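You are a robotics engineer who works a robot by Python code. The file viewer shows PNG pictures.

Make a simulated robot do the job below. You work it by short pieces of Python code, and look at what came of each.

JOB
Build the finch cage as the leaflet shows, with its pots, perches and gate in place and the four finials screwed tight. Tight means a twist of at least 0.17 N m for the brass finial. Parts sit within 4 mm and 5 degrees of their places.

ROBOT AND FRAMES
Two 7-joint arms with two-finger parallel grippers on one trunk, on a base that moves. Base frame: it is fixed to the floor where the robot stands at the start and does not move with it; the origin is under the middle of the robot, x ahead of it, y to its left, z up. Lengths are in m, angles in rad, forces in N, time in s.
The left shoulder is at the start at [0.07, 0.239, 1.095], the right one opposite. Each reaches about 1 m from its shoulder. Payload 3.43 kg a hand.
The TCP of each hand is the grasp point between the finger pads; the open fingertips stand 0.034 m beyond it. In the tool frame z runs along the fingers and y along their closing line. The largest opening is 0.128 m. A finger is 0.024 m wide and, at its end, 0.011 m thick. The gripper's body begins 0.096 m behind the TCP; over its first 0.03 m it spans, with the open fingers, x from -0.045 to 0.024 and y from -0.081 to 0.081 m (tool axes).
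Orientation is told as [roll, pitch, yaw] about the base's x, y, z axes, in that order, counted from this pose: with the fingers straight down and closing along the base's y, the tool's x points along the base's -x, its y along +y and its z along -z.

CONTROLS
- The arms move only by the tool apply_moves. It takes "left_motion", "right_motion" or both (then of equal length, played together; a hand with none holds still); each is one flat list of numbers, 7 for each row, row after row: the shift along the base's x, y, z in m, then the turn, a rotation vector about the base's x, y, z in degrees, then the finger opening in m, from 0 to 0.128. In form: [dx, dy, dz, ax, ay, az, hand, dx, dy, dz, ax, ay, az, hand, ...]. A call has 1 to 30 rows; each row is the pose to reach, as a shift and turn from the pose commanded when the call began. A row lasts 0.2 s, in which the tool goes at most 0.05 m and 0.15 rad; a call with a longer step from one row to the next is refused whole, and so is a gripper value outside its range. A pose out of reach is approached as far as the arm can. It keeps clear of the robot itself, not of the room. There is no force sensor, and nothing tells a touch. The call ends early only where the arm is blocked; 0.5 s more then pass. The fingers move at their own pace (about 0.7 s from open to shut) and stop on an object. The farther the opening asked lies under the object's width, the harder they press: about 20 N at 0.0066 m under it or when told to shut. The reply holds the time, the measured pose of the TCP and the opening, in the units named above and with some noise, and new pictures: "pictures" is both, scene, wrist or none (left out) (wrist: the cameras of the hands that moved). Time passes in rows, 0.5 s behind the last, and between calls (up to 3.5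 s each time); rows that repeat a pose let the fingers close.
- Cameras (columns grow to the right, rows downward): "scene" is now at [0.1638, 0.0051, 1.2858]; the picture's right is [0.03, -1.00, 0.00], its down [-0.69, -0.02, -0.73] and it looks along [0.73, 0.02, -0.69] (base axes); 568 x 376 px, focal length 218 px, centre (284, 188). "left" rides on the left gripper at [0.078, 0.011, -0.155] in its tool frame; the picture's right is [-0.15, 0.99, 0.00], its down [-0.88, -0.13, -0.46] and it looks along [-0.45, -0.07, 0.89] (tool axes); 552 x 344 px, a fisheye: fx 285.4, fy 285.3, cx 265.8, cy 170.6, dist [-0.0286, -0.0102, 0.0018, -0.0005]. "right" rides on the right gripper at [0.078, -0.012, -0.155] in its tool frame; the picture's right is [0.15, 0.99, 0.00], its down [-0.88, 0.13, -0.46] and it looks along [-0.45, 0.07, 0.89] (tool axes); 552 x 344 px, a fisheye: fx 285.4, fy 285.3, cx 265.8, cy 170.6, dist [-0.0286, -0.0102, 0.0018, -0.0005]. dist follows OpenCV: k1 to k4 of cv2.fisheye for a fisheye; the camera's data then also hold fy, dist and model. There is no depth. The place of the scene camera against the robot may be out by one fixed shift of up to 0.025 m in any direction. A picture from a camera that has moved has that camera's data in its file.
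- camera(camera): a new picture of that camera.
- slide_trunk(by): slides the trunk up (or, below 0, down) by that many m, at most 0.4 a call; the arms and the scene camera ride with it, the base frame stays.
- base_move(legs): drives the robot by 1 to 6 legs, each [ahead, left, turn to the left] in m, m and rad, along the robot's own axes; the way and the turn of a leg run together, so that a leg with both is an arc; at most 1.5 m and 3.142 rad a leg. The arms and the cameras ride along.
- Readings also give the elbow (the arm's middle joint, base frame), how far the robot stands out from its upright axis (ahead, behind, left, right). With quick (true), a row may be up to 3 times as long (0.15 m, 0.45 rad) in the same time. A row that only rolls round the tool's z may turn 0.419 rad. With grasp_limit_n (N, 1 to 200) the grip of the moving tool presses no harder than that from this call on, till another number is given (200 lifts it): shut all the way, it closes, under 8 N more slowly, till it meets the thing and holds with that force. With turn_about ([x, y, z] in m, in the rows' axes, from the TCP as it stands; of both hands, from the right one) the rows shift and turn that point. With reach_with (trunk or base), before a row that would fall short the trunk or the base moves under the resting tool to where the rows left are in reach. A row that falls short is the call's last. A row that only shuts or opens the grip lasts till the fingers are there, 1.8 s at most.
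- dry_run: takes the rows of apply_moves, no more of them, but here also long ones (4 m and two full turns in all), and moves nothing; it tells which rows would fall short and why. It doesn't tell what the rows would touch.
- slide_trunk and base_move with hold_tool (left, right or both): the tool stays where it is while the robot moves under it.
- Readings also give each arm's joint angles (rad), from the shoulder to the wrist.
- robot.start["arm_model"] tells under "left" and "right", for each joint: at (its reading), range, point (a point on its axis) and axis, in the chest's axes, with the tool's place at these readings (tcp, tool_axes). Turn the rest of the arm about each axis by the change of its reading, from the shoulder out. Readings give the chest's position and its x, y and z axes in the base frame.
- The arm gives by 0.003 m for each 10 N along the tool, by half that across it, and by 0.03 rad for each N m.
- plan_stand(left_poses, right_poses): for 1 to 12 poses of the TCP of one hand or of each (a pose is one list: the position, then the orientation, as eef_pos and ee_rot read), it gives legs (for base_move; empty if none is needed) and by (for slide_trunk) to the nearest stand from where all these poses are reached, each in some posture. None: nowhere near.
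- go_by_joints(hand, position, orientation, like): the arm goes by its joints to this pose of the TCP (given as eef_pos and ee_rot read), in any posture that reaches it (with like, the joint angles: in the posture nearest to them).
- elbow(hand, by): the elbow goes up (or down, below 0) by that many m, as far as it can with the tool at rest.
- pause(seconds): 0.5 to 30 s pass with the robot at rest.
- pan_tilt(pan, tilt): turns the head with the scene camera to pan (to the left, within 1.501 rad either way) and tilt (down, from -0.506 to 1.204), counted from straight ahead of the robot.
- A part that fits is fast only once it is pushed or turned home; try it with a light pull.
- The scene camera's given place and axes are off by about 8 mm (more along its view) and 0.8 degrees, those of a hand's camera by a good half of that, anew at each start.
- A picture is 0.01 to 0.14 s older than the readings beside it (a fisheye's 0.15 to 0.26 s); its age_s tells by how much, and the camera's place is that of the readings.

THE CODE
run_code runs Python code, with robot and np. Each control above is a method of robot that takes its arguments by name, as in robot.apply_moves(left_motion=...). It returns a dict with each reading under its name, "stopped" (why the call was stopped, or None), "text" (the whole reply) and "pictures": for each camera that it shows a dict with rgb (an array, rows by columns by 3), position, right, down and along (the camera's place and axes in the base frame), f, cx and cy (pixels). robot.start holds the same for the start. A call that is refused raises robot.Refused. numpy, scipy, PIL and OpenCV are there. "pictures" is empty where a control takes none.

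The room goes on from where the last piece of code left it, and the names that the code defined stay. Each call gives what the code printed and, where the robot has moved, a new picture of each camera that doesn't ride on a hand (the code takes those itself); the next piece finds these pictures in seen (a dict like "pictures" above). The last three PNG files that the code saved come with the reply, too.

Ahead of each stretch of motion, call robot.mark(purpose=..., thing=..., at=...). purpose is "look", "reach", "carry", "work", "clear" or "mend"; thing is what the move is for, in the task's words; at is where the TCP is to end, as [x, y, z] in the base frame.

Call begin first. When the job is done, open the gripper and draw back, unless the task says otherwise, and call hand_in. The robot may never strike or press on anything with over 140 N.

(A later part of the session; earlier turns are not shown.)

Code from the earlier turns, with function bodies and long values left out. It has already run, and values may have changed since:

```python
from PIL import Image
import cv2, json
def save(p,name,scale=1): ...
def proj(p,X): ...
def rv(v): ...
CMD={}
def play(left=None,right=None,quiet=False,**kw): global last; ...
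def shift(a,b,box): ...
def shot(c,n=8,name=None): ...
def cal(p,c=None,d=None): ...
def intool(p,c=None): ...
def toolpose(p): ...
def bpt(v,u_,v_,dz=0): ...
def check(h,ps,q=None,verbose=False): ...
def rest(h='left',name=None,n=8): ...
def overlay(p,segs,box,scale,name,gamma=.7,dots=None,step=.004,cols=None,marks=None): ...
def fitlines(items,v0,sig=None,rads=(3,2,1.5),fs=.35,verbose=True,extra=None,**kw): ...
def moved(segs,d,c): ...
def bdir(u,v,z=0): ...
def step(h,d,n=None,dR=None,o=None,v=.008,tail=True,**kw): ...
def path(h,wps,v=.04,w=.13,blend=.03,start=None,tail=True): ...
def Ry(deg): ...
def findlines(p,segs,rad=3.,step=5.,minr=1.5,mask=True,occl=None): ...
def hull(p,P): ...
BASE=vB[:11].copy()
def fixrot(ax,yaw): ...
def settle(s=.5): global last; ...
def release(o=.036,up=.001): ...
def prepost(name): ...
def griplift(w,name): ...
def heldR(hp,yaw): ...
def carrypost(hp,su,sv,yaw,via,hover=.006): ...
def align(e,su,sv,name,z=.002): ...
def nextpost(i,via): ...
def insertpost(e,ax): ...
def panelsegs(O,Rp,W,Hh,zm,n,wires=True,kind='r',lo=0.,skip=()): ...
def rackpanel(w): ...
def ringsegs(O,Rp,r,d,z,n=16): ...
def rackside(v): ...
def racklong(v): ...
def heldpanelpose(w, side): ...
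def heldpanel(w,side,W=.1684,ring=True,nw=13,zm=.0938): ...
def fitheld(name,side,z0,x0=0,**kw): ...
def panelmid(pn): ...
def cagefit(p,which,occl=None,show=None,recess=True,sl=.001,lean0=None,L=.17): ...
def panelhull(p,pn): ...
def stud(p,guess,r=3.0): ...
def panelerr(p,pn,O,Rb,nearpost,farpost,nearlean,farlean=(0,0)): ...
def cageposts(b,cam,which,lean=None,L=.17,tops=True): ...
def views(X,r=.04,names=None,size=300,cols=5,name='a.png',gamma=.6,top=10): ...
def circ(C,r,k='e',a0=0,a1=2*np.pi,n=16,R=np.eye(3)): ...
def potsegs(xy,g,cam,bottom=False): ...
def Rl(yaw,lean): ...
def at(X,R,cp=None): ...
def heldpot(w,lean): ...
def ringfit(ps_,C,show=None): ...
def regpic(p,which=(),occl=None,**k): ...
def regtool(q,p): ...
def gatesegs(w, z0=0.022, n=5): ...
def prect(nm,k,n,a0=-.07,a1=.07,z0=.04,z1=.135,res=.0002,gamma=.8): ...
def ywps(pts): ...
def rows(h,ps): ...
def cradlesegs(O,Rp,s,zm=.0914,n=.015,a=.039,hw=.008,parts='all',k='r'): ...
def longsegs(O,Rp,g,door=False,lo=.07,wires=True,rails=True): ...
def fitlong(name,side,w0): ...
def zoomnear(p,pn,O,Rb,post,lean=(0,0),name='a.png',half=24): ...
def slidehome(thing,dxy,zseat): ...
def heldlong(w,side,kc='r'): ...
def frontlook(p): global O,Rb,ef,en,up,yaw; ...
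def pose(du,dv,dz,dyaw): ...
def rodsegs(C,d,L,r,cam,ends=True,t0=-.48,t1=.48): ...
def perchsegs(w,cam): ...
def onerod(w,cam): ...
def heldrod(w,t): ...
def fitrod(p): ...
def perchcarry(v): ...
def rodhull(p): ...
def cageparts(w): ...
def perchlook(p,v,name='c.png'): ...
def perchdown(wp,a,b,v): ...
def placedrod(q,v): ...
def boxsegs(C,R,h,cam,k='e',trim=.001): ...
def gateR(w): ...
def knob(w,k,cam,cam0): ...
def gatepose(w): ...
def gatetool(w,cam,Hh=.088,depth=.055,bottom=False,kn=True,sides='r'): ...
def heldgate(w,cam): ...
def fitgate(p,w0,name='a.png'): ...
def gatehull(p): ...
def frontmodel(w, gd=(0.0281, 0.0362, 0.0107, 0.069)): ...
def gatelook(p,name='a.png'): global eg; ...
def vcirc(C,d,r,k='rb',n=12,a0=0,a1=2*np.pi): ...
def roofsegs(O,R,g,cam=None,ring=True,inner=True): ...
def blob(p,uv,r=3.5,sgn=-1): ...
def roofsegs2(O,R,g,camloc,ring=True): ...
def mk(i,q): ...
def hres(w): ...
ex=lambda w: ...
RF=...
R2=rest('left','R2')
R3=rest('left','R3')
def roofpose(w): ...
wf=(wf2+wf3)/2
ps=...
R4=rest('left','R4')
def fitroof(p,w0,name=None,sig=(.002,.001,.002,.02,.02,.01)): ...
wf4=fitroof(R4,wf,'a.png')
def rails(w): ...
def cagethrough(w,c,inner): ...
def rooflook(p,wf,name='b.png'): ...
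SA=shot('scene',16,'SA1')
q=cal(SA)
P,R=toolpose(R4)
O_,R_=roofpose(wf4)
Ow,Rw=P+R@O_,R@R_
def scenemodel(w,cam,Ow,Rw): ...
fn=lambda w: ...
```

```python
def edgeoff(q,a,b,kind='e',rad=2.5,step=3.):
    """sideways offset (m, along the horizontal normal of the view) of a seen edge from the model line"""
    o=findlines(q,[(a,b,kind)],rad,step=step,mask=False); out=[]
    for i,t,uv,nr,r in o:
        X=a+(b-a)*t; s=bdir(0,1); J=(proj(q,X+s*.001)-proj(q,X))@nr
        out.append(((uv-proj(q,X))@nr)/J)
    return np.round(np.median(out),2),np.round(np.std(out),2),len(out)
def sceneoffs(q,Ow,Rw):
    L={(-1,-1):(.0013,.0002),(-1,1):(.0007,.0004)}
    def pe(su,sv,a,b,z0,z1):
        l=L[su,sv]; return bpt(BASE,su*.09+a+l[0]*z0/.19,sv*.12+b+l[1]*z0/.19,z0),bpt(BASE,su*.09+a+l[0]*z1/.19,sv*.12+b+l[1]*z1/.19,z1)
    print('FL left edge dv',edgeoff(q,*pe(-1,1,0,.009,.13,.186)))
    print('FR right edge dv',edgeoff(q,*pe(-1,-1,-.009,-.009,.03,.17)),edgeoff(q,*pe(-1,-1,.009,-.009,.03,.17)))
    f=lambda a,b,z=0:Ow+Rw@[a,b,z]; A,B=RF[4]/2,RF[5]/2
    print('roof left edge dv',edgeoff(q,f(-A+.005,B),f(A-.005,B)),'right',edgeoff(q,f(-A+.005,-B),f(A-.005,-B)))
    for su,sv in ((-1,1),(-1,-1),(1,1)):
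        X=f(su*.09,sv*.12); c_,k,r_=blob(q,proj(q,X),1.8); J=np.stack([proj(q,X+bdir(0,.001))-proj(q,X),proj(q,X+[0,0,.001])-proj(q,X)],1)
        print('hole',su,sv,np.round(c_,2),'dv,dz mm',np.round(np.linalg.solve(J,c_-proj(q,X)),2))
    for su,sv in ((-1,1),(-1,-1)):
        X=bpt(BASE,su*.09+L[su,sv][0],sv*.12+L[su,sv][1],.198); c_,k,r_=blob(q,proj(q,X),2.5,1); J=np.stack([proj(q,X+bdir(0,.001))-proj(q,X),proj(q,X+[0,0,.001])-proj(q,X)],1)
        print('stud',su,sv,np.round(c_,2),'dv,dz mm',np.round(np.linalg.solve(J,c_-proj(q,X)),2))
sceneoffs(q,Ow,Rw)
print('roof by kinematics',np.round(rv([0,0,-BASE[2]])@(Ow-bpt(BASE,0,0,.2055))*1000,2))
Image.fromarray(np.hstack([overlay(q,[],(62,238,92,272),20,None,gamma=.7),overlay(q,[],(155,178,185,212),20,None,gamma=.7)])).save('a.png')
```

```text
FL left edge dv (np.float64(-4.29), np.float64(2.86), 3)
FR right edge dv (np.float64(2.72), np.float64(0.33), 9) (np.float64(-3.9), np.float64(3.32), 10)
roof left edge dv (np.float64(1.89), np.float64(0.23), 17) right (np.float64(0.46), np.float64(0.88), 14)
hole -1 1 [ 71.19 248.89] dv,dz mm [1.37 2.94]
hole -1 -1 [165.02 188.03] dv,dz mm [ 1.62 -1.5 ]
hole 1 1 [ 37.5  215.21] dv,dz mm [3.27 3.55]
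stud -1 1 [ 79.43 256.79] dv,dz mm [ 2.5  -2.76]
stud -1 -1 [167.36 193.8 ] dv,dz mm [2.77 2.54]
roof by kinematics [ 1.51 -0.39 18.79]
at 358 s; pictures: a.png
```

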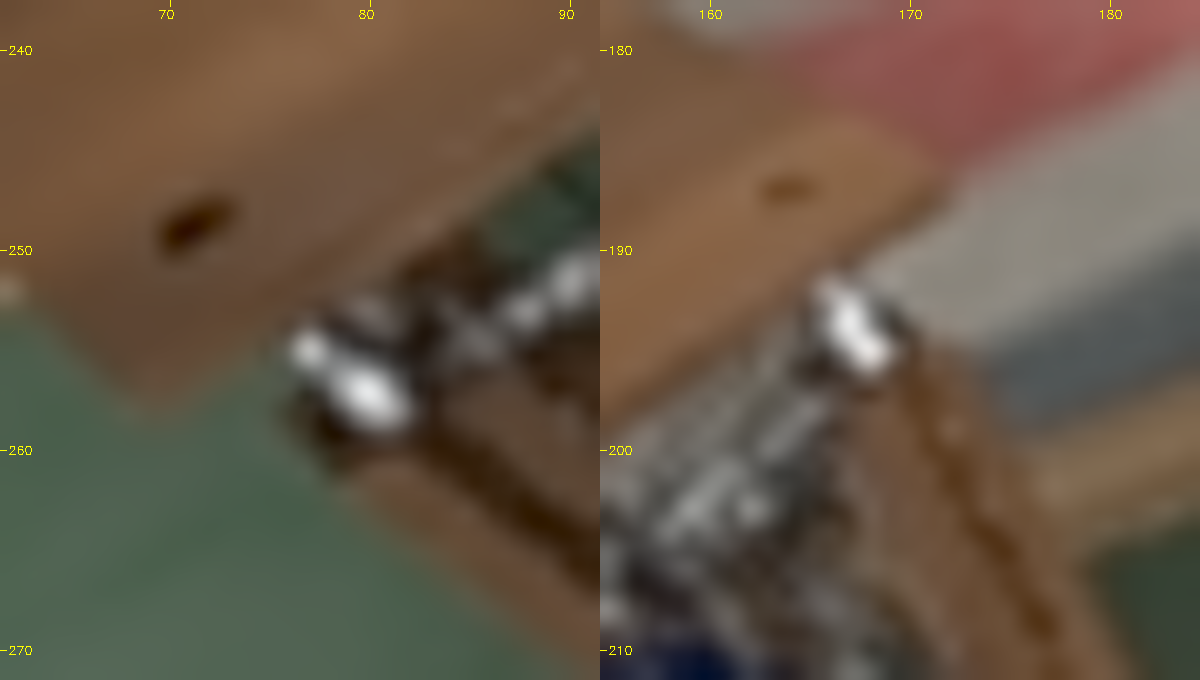

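```python
c=CMD['left']; d1=bdir(-.0015,.0017,0)
ps=[[c[0]+d1+[0,0,z],c[1],0.] for z in (-.003,-.007,-.011,-.0112)]
play(left=ps,quiet=True); settle()
R5=rest('left','R5'); wf5=fitroof(R5,wf4); E=rooflook(R5,wf5)
def holezoom(p,wf,E=None,name='a.png'):
    t=intool(p); O_,R_=roofpose(wf); H_=O_+R_@[.09,-.12,0]
    S=circ(H_,.0037,R=R_)+circ(H_+R_@[0,0,-.006],.0037,R=R_); cols=[(255,0,255)]*32
    if E is not None: S+=circ(H_-R_@E[1],.003,R=R_); cols+=[(0,255,255)]*16
    Image.fromarray(np.hstack([overlay(t,[],(135,2,159,26),28,None,gamma=.7),overlay(t,S,(135,2,159,26),28,None,gamma=.7,step=.0004,cols=cols)])).save(name)
holezoom(R5,wf5,E)
SA=shot('scene',16,'SA2'); q=cal(SA); P,R=toolpose(R5); O_,R_=roofpose(wf5); Ow,Rw=P+R@O_,R@R_
sceneoffs(q,Ow,Rw); print('roof by kinematics',np.round(rv([0,0,-BASE[2]])@(Ow-bpt(BASE,0,0,.2055))*1000,2))
```

```text
settled [ 1.008  -0.0063  1.0792] err mm [ 0.5 -0.1  0.2] deg [-0.03 -0.23  0.17] t 359.7
rest left [ 1.0081 -0.0056  1.0798] err mm [0.6 0.6 0.9] deg [-0.1  -0.27  0.04]
n [180] med [0.13]
roof in hand [-0.72  0.58 93.35  4.66  5.25 -1.21  3.84] sd [0.14 0.04 0.1  0.78 1.37 0.56 0.1 ] holes [-0.15  0.04  0.16 -0.03]
n [207] med [0.21]
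cage seen [-0.38  0.6  -0.42  1.78  0.29 -0.3 ] sd [0.35 0.37 0.27 1.11 0.94 0.83]
hole top - stud tip FR,BR,FL,BL mm
 [[-0.08  1.4   8.36]
 [-0.08  1.13  8.8 ]
 [ 0.28  1.39  7.22]
 [ 0.28  1.13  7.66]]
FL left edge dv (np.float64(-4.3), np.float64(0.32), 4)
FR right edge dv (np.float64(3.0), np.float64(0.33), 9) (np.float64(-3.71), np.float64(3.27), 10)
roof left edge dv (np.float64(1.83), np.float64(0.29), 17) right (np.float64(0.64), np.float64(1.1), 14)
hole -1 1 [ 73.86 252.64] dv,dz mm [1.18 2.62]
hole -1 -1 [164.61 190.55] dv,dz mm [4.09 3.89]
hole 1 1 [ 41.13 218.82] dv,dz mm [1.85 2.14]
stud -1 1 [ 80.37 257.39] dv,dz mm [ 2.33 -5.8 ]
stud -1 -1 [176.   189.92] dv,dz mm [-24.49  -4.07]
roof by kinematics [0.09 2.   7.6 ]
at 360 s; pictures: scene, b.png, a.png
```

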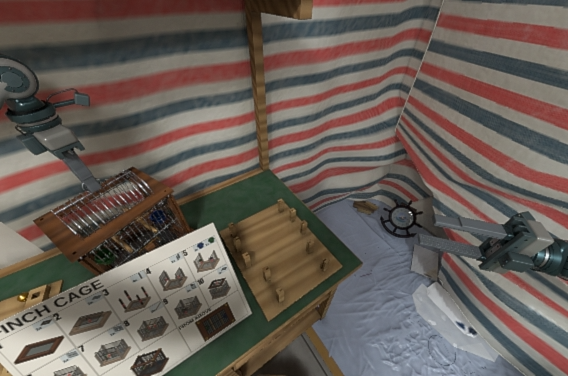

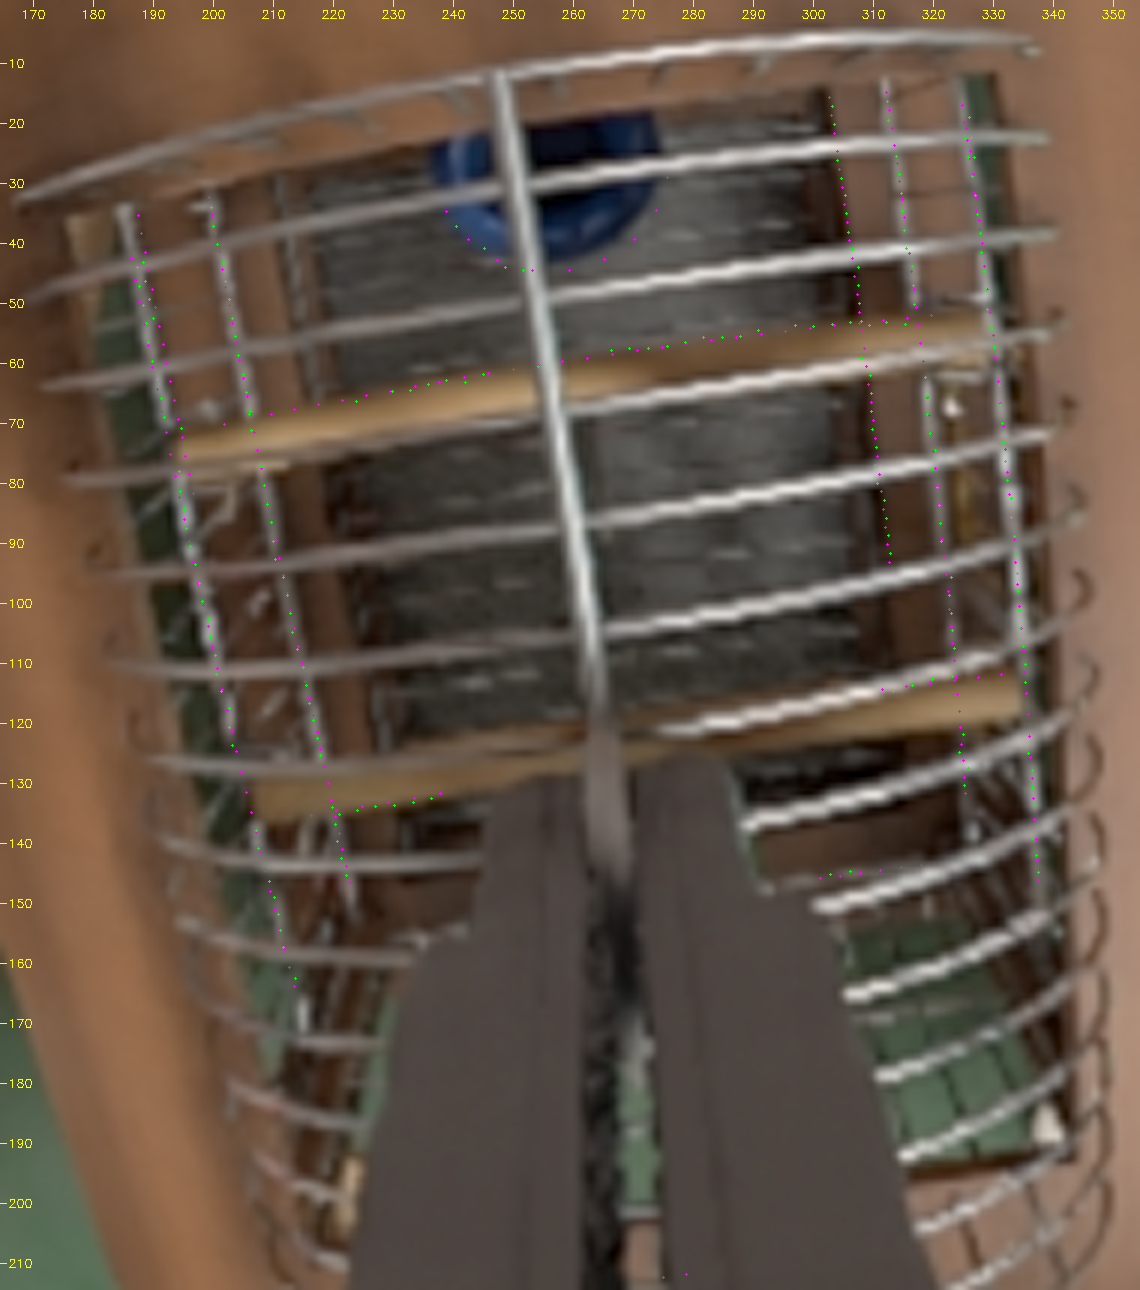

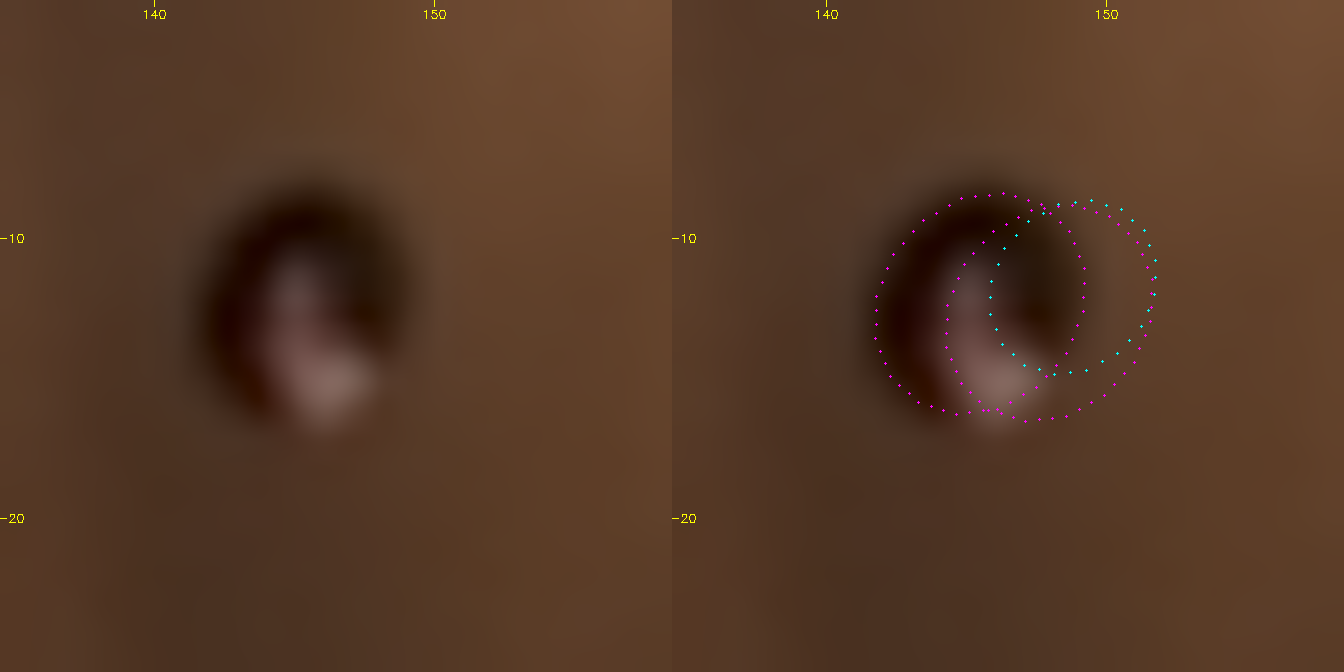

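```python
c=CMD['left']; d1=bdir(.0002,-.0017,0)
play(left=[[c[0]+d1+[0,0,z],c[1],0.] for z in (-.0008,-.001)],quiet=True); settle()
R6=rest('left','R6'); wf6=fitroof(R6,wf4); E=rooflook(R6,wf4)
E0=E.copy(); E0[:,:2]=0; holezoom(R6,wf4,E0)
```

```text
settled [ 1.0094 -0.0077  1.079 ] err mm [ 1. -0.  1.] deg [-0.19 -0.3   0.  ] t 360.7
rest left [ 1.0079 -0.0075  1.0779] err mm [-0.5  0.1 -0.1] deg [-0.13 -0.34 -0.07]
n [178] med [0.15]
roof in hand [-0.84  0.59 93.27  4.45  5.24 -1.17  3.84] sd [0.14 0.04 0.1  0.78 1.37 0.56 0.09] holes [-0.51 -0.59  0.14  0.17]
n [196] med [0.18]
cage seen [-1.19  1.06 -1.38 -3.49  0.59 -0.21] sd [0.36 0.37 0.25 1.03 0.93 0.84]
hole top - stud tip FR,BR,FL,BL mm
 [[-0.09 -1.22  7.24]
 [-0.09 -0.93  7.77]
 [-0.47 -1.22  6.02]
 [-0.47 -0.93  6.55]]
at 361 s; pictures: scene, b.png, a.png
```

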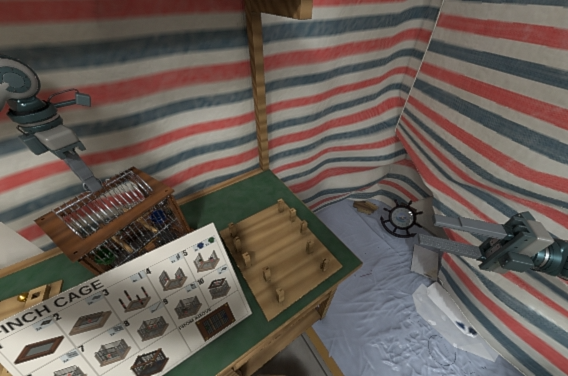

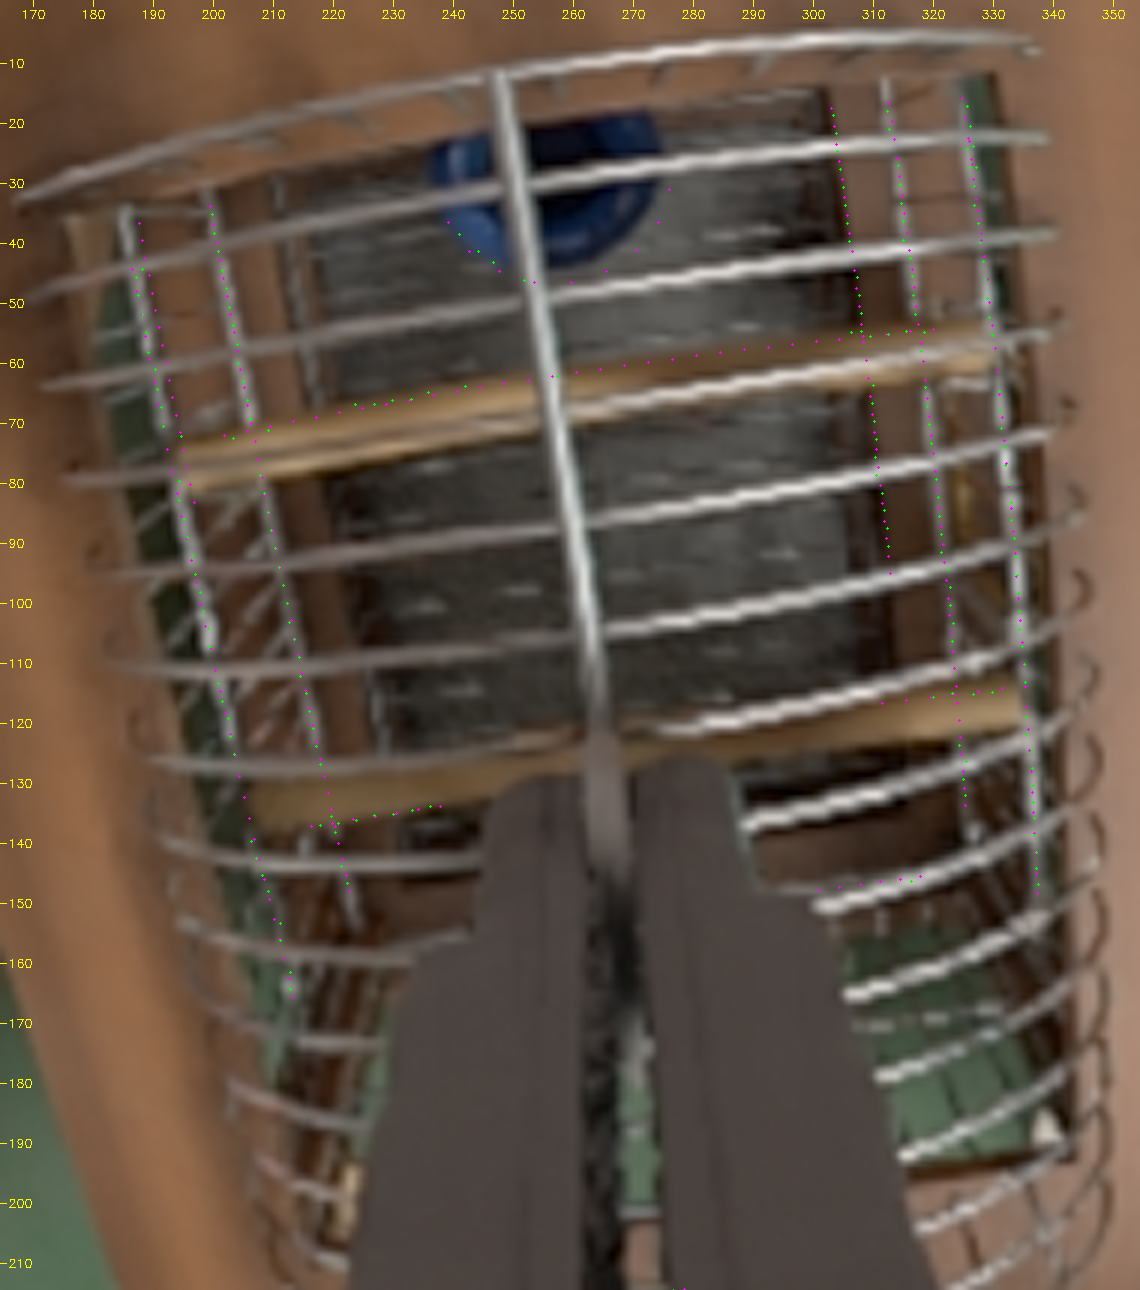

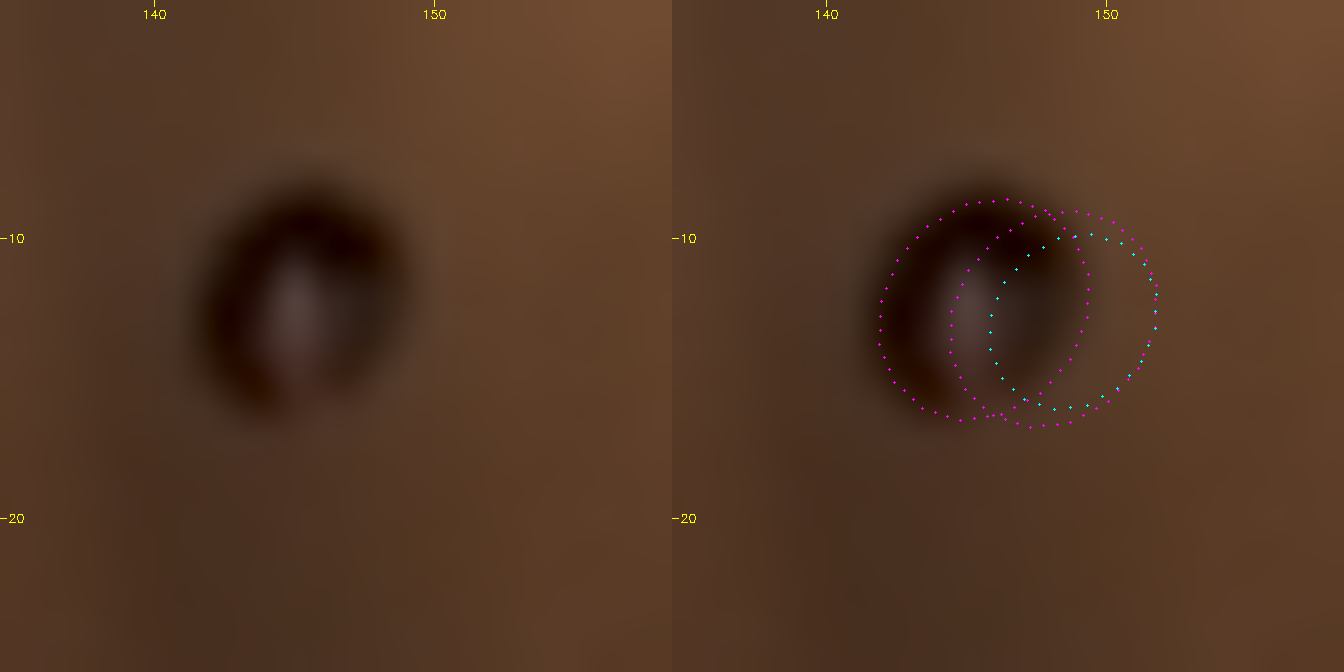

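```python
c=CMD['left']; d1=bdir(.0005,.0003,0)
play(left=[[c[0]+d1+[0,0,z],c[1],0.] for z in (-.001,-.0028,-.0046,-.006,-.0061)],quiet=True); settle()
R7=rest('left','R7'); wf7=fitroof(R7,wf4); E=rooflook(R7,wf7)
E0=E.copy(); E0[:,:2]=0; holezoom(R7,wf7,E0)
```

```text
settled [ 1.0084 -0.0069  1.072 ] err mm [-0.3  0.3  0.1] deg [-0.06 -0.31  0.06] t 362.5
rest left [ 1.0098 -0.0057  1.0736] err mm [1.1 1.5 1.8] deg [-0.08 -0.35  0.02]
n [198] med [0.16]
roof in hand [-0.82  0.48 93.41  3.71  4.47  1.2   2.58] sd [0.22 0.04 0.1  0.78 1.5  0.59 0.18] holes [1.12 0.14 2.9  0.03]
n [199] med [0.23]
cage seen [ 0.28  0.96  0.45  1.8   1.03 -0.64] sd [0.35 0.37 0.26 1.09 0.93 0.82]
hole top - stud tip FR,BR,FL,BL mm
 [[0.41 0.82 1.21]
 [0.41 0.05 1.62]
 [1.43 0.81 0.05]
 [1.43 0.05 0.47]]
at 363 s; pictures: scene, b.png, a.png
```

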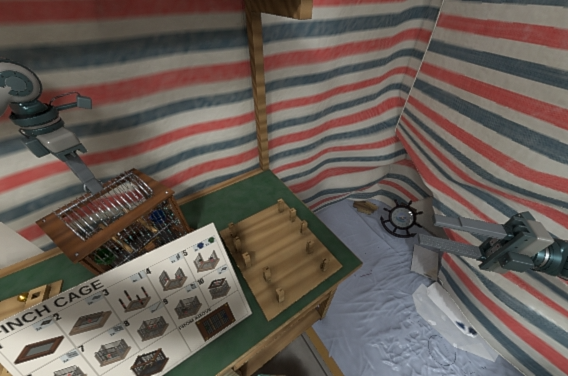

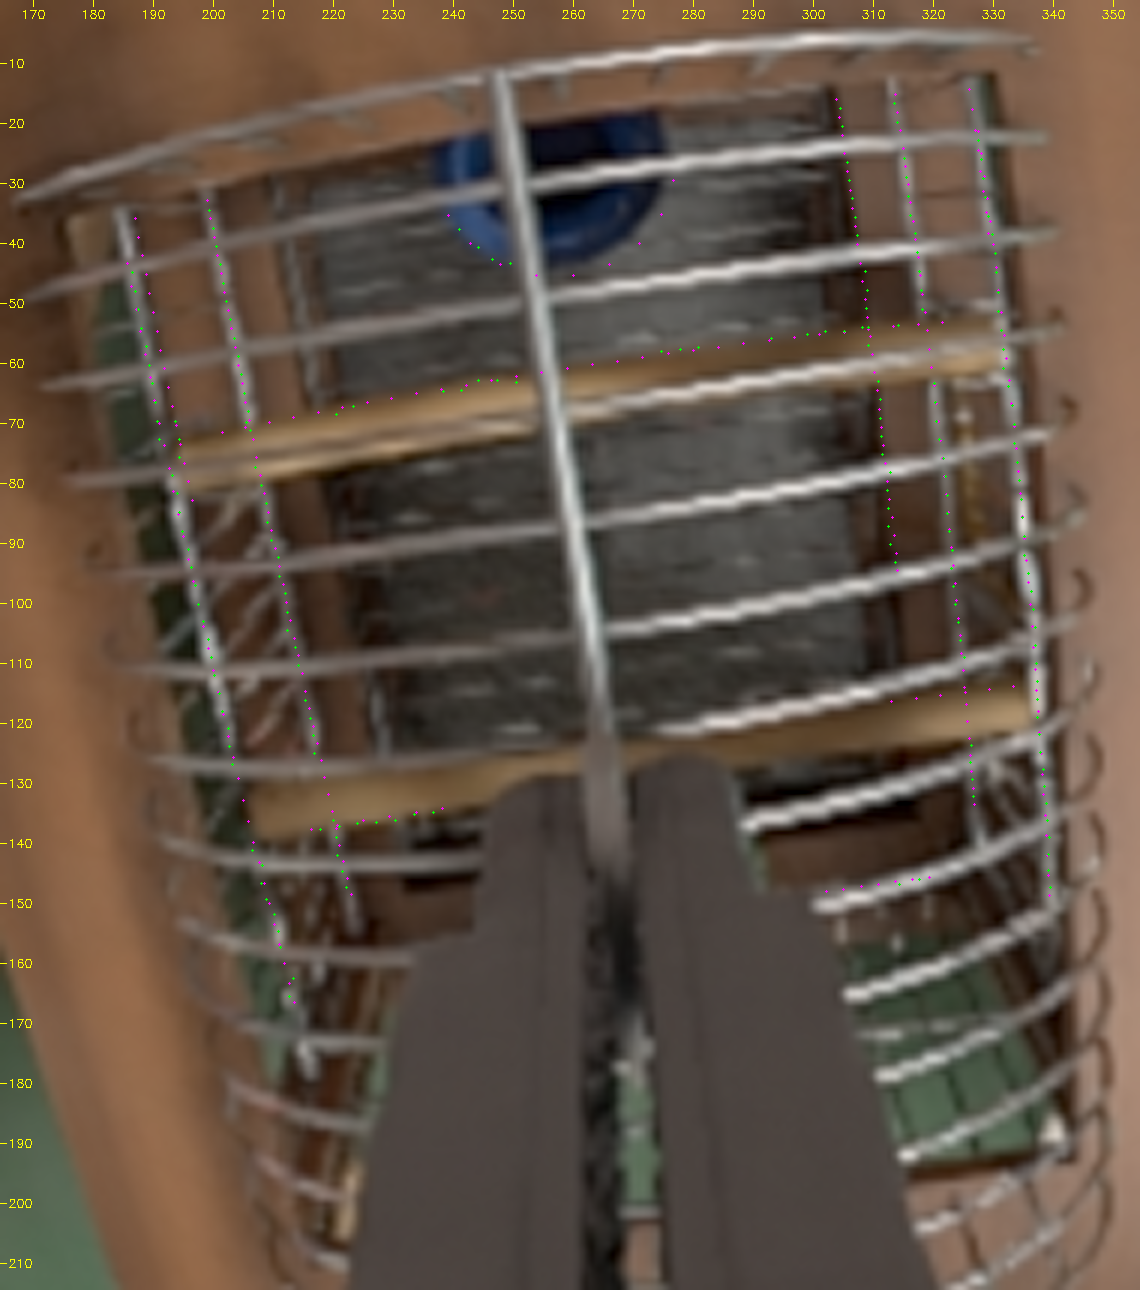

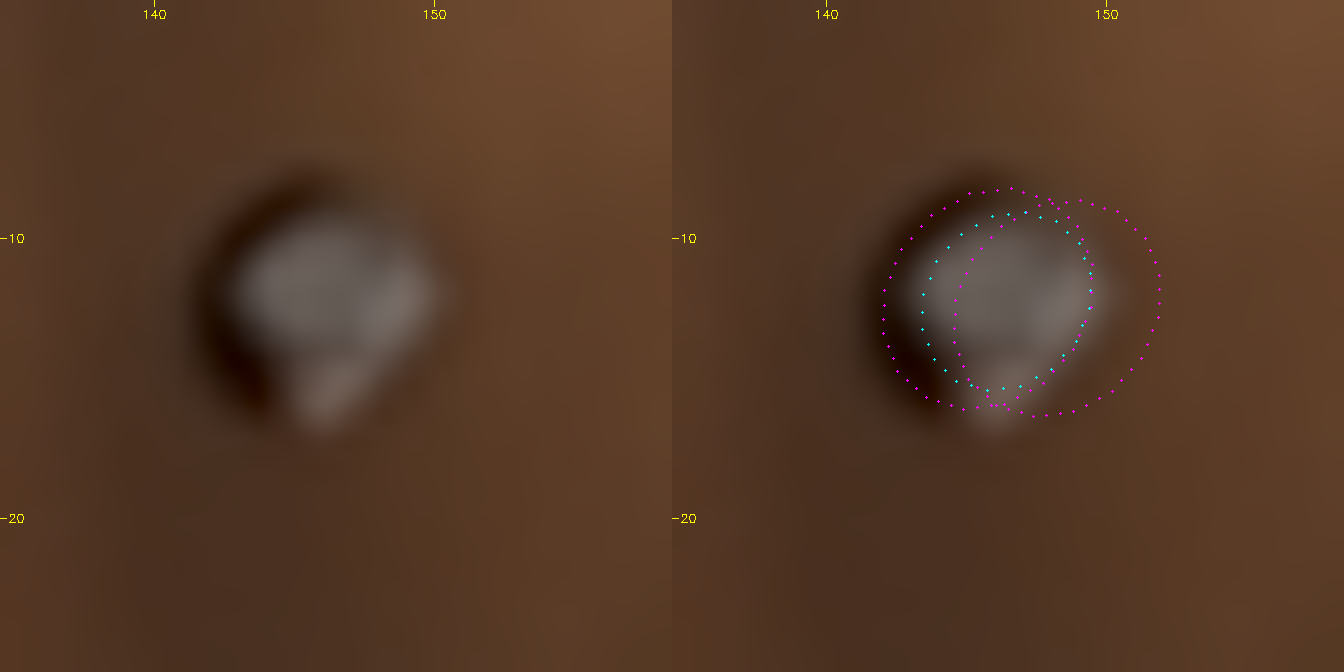

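```python
robot.mark(purpose='work',thing='roof',at=[1.0085,-.007,1.0615])
step('left',[0,0,-.0135],n=4); settle()
R8=rest('left','R8'); save(R8,'a.png',2)
t=intool(R8); Image.fromarray(np.hstack([overlay(t,[],b,14,None,gamma=.7) for b in ((130,0,165,35),(186,217,221,252),(346,196,381,231))])).save('b.png')
```

```text
step -> [ 1.008  -0.0078  1.0646] err mm [-0.7 -0.6  6.2] deg [-0.02 -0.41  0.06] open 0.0037 elbow [0.8335, 0.274, 1.2252] t 363.6
settled [ 1.0082 -0.0078  1.0646] err mm [-0.5 -0.6  6.2] deg [-0.02 -0.41  0.06] t 364.1
rest left [ 1.0079 -0.0072  1.0653] err mm [-0.9 -0.   7. ] deg [ 0.08 -0.39  0.04]
at 364 s; pictures: scene, a.png, b.png
```

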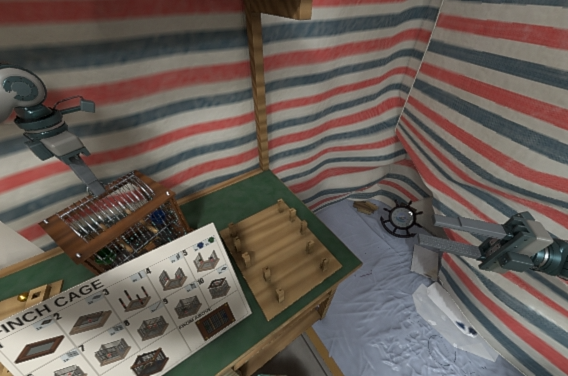

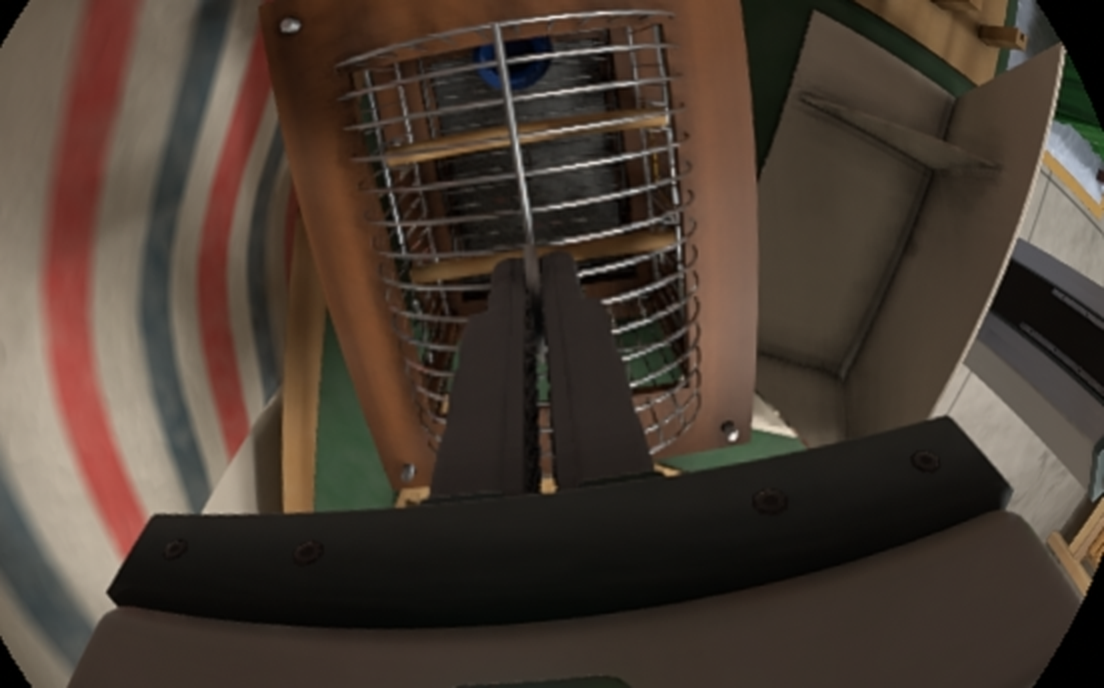

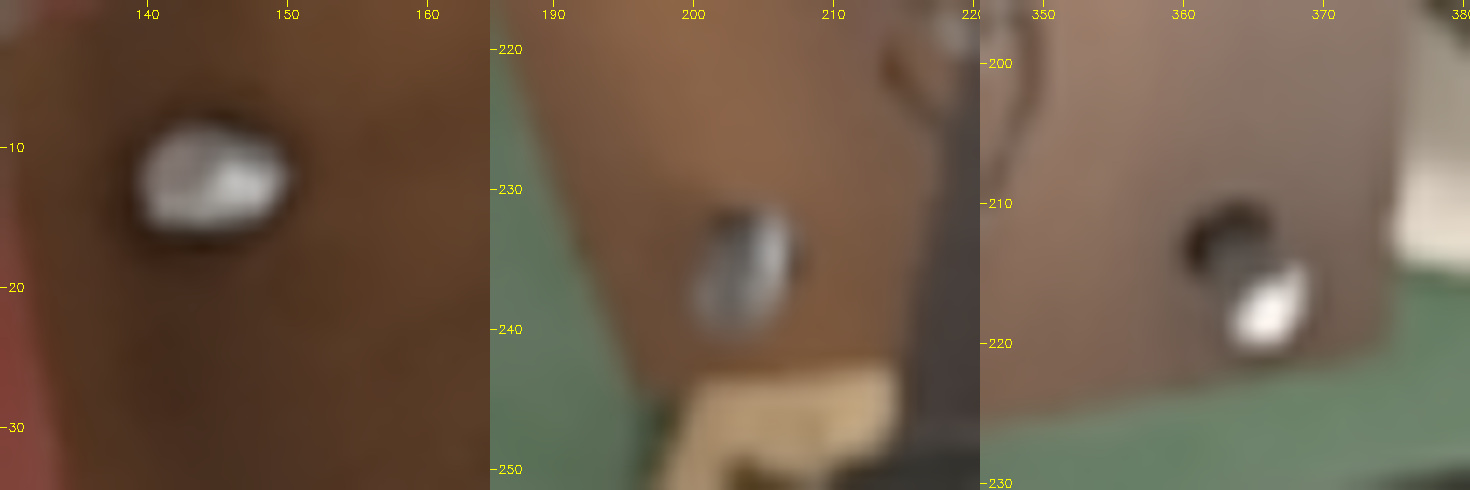

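```python
c=CMD['left']; p=c[0]+[0,0,.006]
robot.mark(purpose='clear',thing='roof',at=[float(p[0]),float(p[1]),1.108])
ps=[[p,c[1],0.],[p,c[1],.024]]+path('left',[(np.r_[p[:2],1.108],None,.03)],start=[p,c[1],.024],v=.025)
check('left',ps); play(left=ps); settle()
R9=rest('left','R9'); save(R9,'b.png',2)
SA=shot('scene',16,'SA3'); overlay(cal(SA),[],(20,150,200,290),7,'a.png')
print(views([.80,.347,.76],.025,top=15,name='c.png'))
```

```text
check left: rows 5 shelf gap elbow 0.111 fore 0.027 leaflet gap 0.158 elbow z 1.226..1.239 miss 0.0000 joint margin [1.49 1.36 1.38 0.8  1.27 0.1  2.95] end q [ 1.47  1.19 -1.16  1.69 -1.56  1.9  -0.04] elbow [0.837 0.263 1.239]
left pos [ 1.0074 -0.008   1.1086] rpy [0.007 0.001 1.984] open 0.0297 | err mm [-1.3 -0.8  0.6] deg [-0.3 -0.   0.1]
   q [1.464, 1.204, -1.145, 1.702, -1.559, 1.897, -0.042] elbow [0.8341, 0.2687, 1.236]
right pos [ 0.4303 -0.6172  1.0487] rpy [-1.569 -0.003  2.267] open 0.0593 | err mm [ 0.3  2.8 -1.3] deg [ 0.1  0.2 -0.1]
   q [0.374, 1.539, -0.92, 1.977, 0.14, 0.929, -0.62] elbow [-0.0384, -0.6966, 1.2148]
t 365.7 chest [0.2697, -0.0988, 1.2429] base [0.2664, -0.0969, -0.623] stopped None
settled [ 1.0074 -0.0082  1.1091] err mm [-1.3 -1.   1.1] deg [-0.31 -0.04  0.06] t 366.2
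rest left [ 1.0079 -0.0073  1.1095] err mm [-0.8 -0.1  1.5] deg [-0.35 -0.01 -0.01]
['Y2', 'Y7', 'Y1', 'Y6', 'H1', 'Q6', 'Q1', 'X7', 'P3', 'P2', 'Q11', 'Q7', 'Q2', 'G9', 'P4', 'P1', 'H8', 'H7', 'A2', 'L0', 'G4', 'X8', 'H6', 'G8', 'H5', 'L4', 'L4b', 'X6', 'H4', 'G10', 'X5', 'X4', 'X3', 'G3', 'L3', 'H9', 'G5', 'L1', 'A1', 'P11', 'P10', 'P13', 'P14', 'P12', 'P9', 'P8', 'P7', 'P6', 'P5', 'P5b', 'L2', 'A3', 'W10', 'W7', 'W6', 'W5', 'W4', 'B3', 'L8', 'L7', 'L7b', 'L5', 'L6', 'A7', 'A8', 'A9', 'A10', 'S0', 'S2', 'S1']
at 366 s; pictures: scene, b.png, a.png, c.png
```

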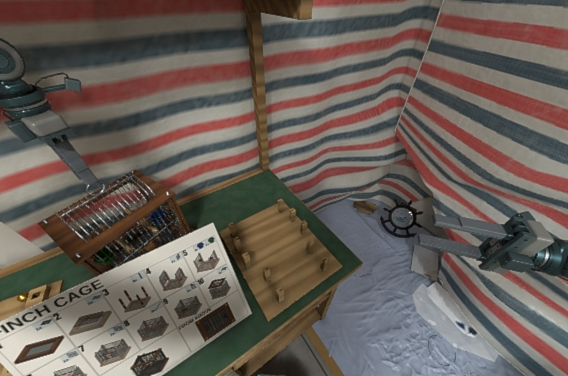

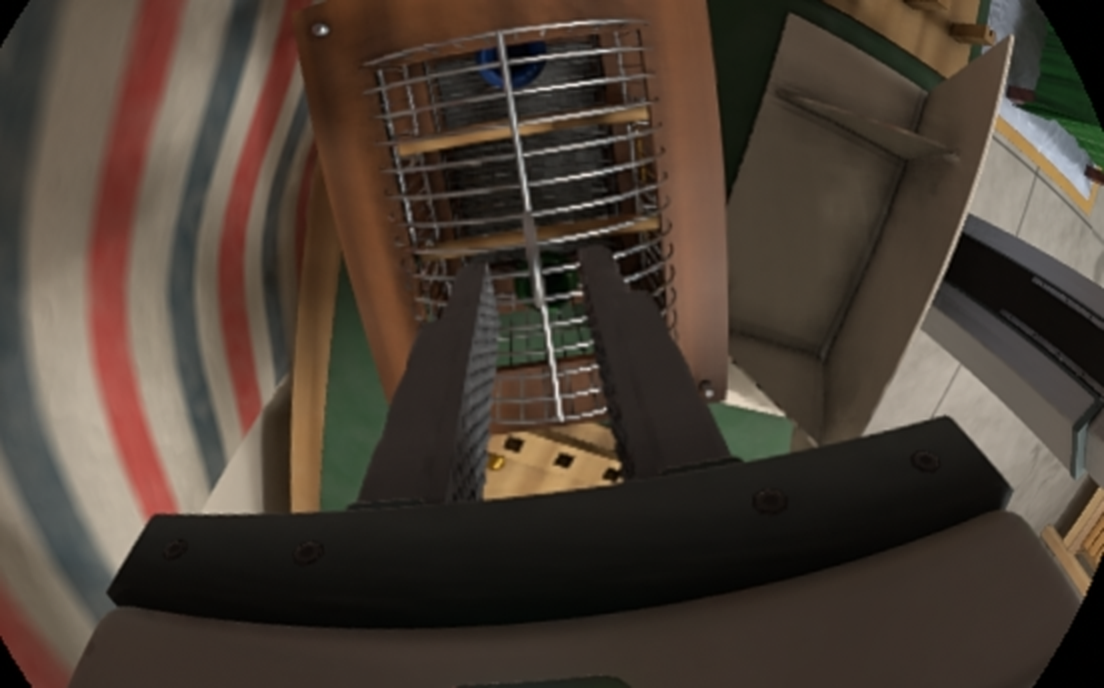

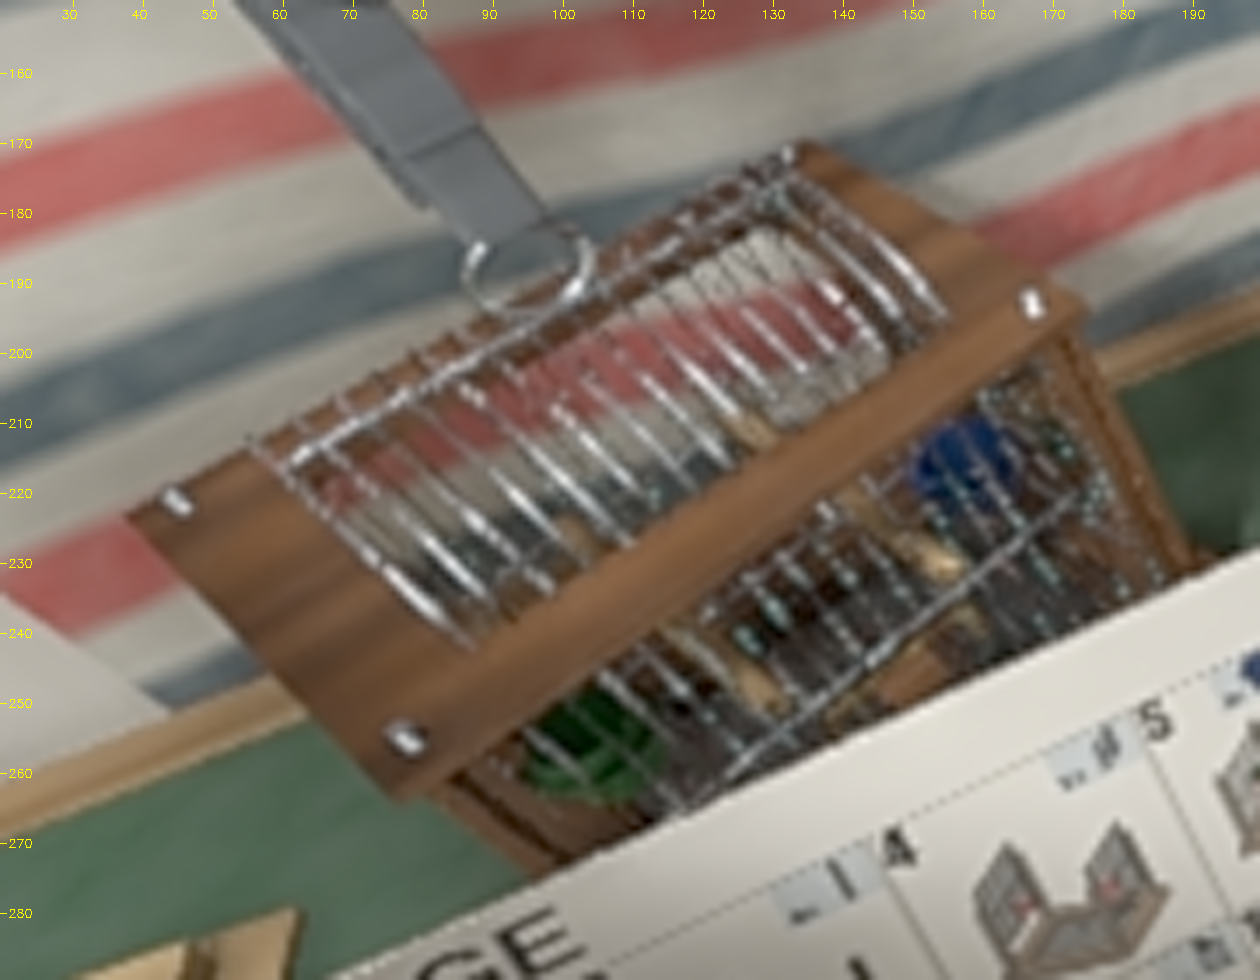

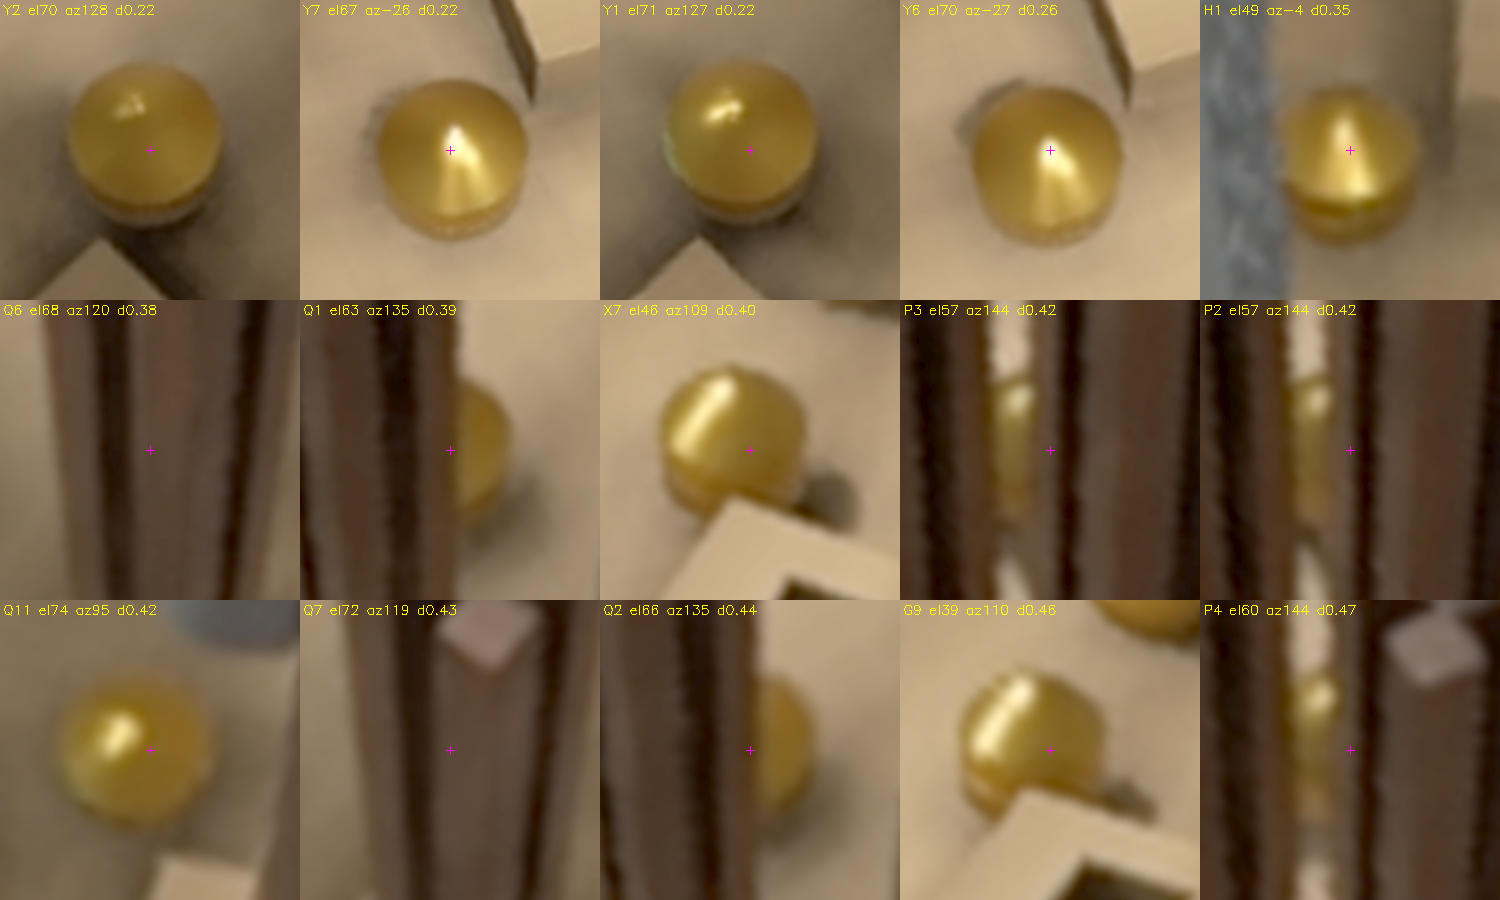

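```python
print(views((0.801,0.349,0.757),r=.035,top=15,name='a.png')[:25])
print(views((0.807,0.408,0.757),r=.035,top=15,name='b.png')[:25])
print(views((0.99,0.325,0.757),r=.07,top=15,name='c.png')[:25])
```

```text
['Y7', 'Y2', 'Y1', 'Y6', 'H1', 'Q6', 'Q1', 'X7', 'P3', 'P2', 'Q11', 'Q7', 'Q2', 'G9', 'P4', 'P1', 'H8', 'H7', 'A2', 'L0', 'G4', 'X8', 'H6', 'G8', 'H5']
['Y7', 'Y2', 'Y1', 'Y6', 'H3', 'Q6', 'Q1', 'P2', 'P3', 'X7', 'Q7', 'Q2', 'P4', 'P1', 'G9', 'L0', 'A2', 'H8', 'H7', 'X8', 'G8', 'L4', 'L4b', 'X6', 'H6']
['Y7', 'Y6', 'Q6', 'X7', 'Q10', 'P4', 'Q2', 'P1', 'G9', 'Q7', 'Q9', 'Q11', 'Q8', 'G4', 'Q14', 'Q13', 'Q12', 'G8', 'X8', 'G10', 'Y5', 'X6', 'H6', 'X5', 'H5']
at 366 s; pictures: a.png, b.png, c.png
```

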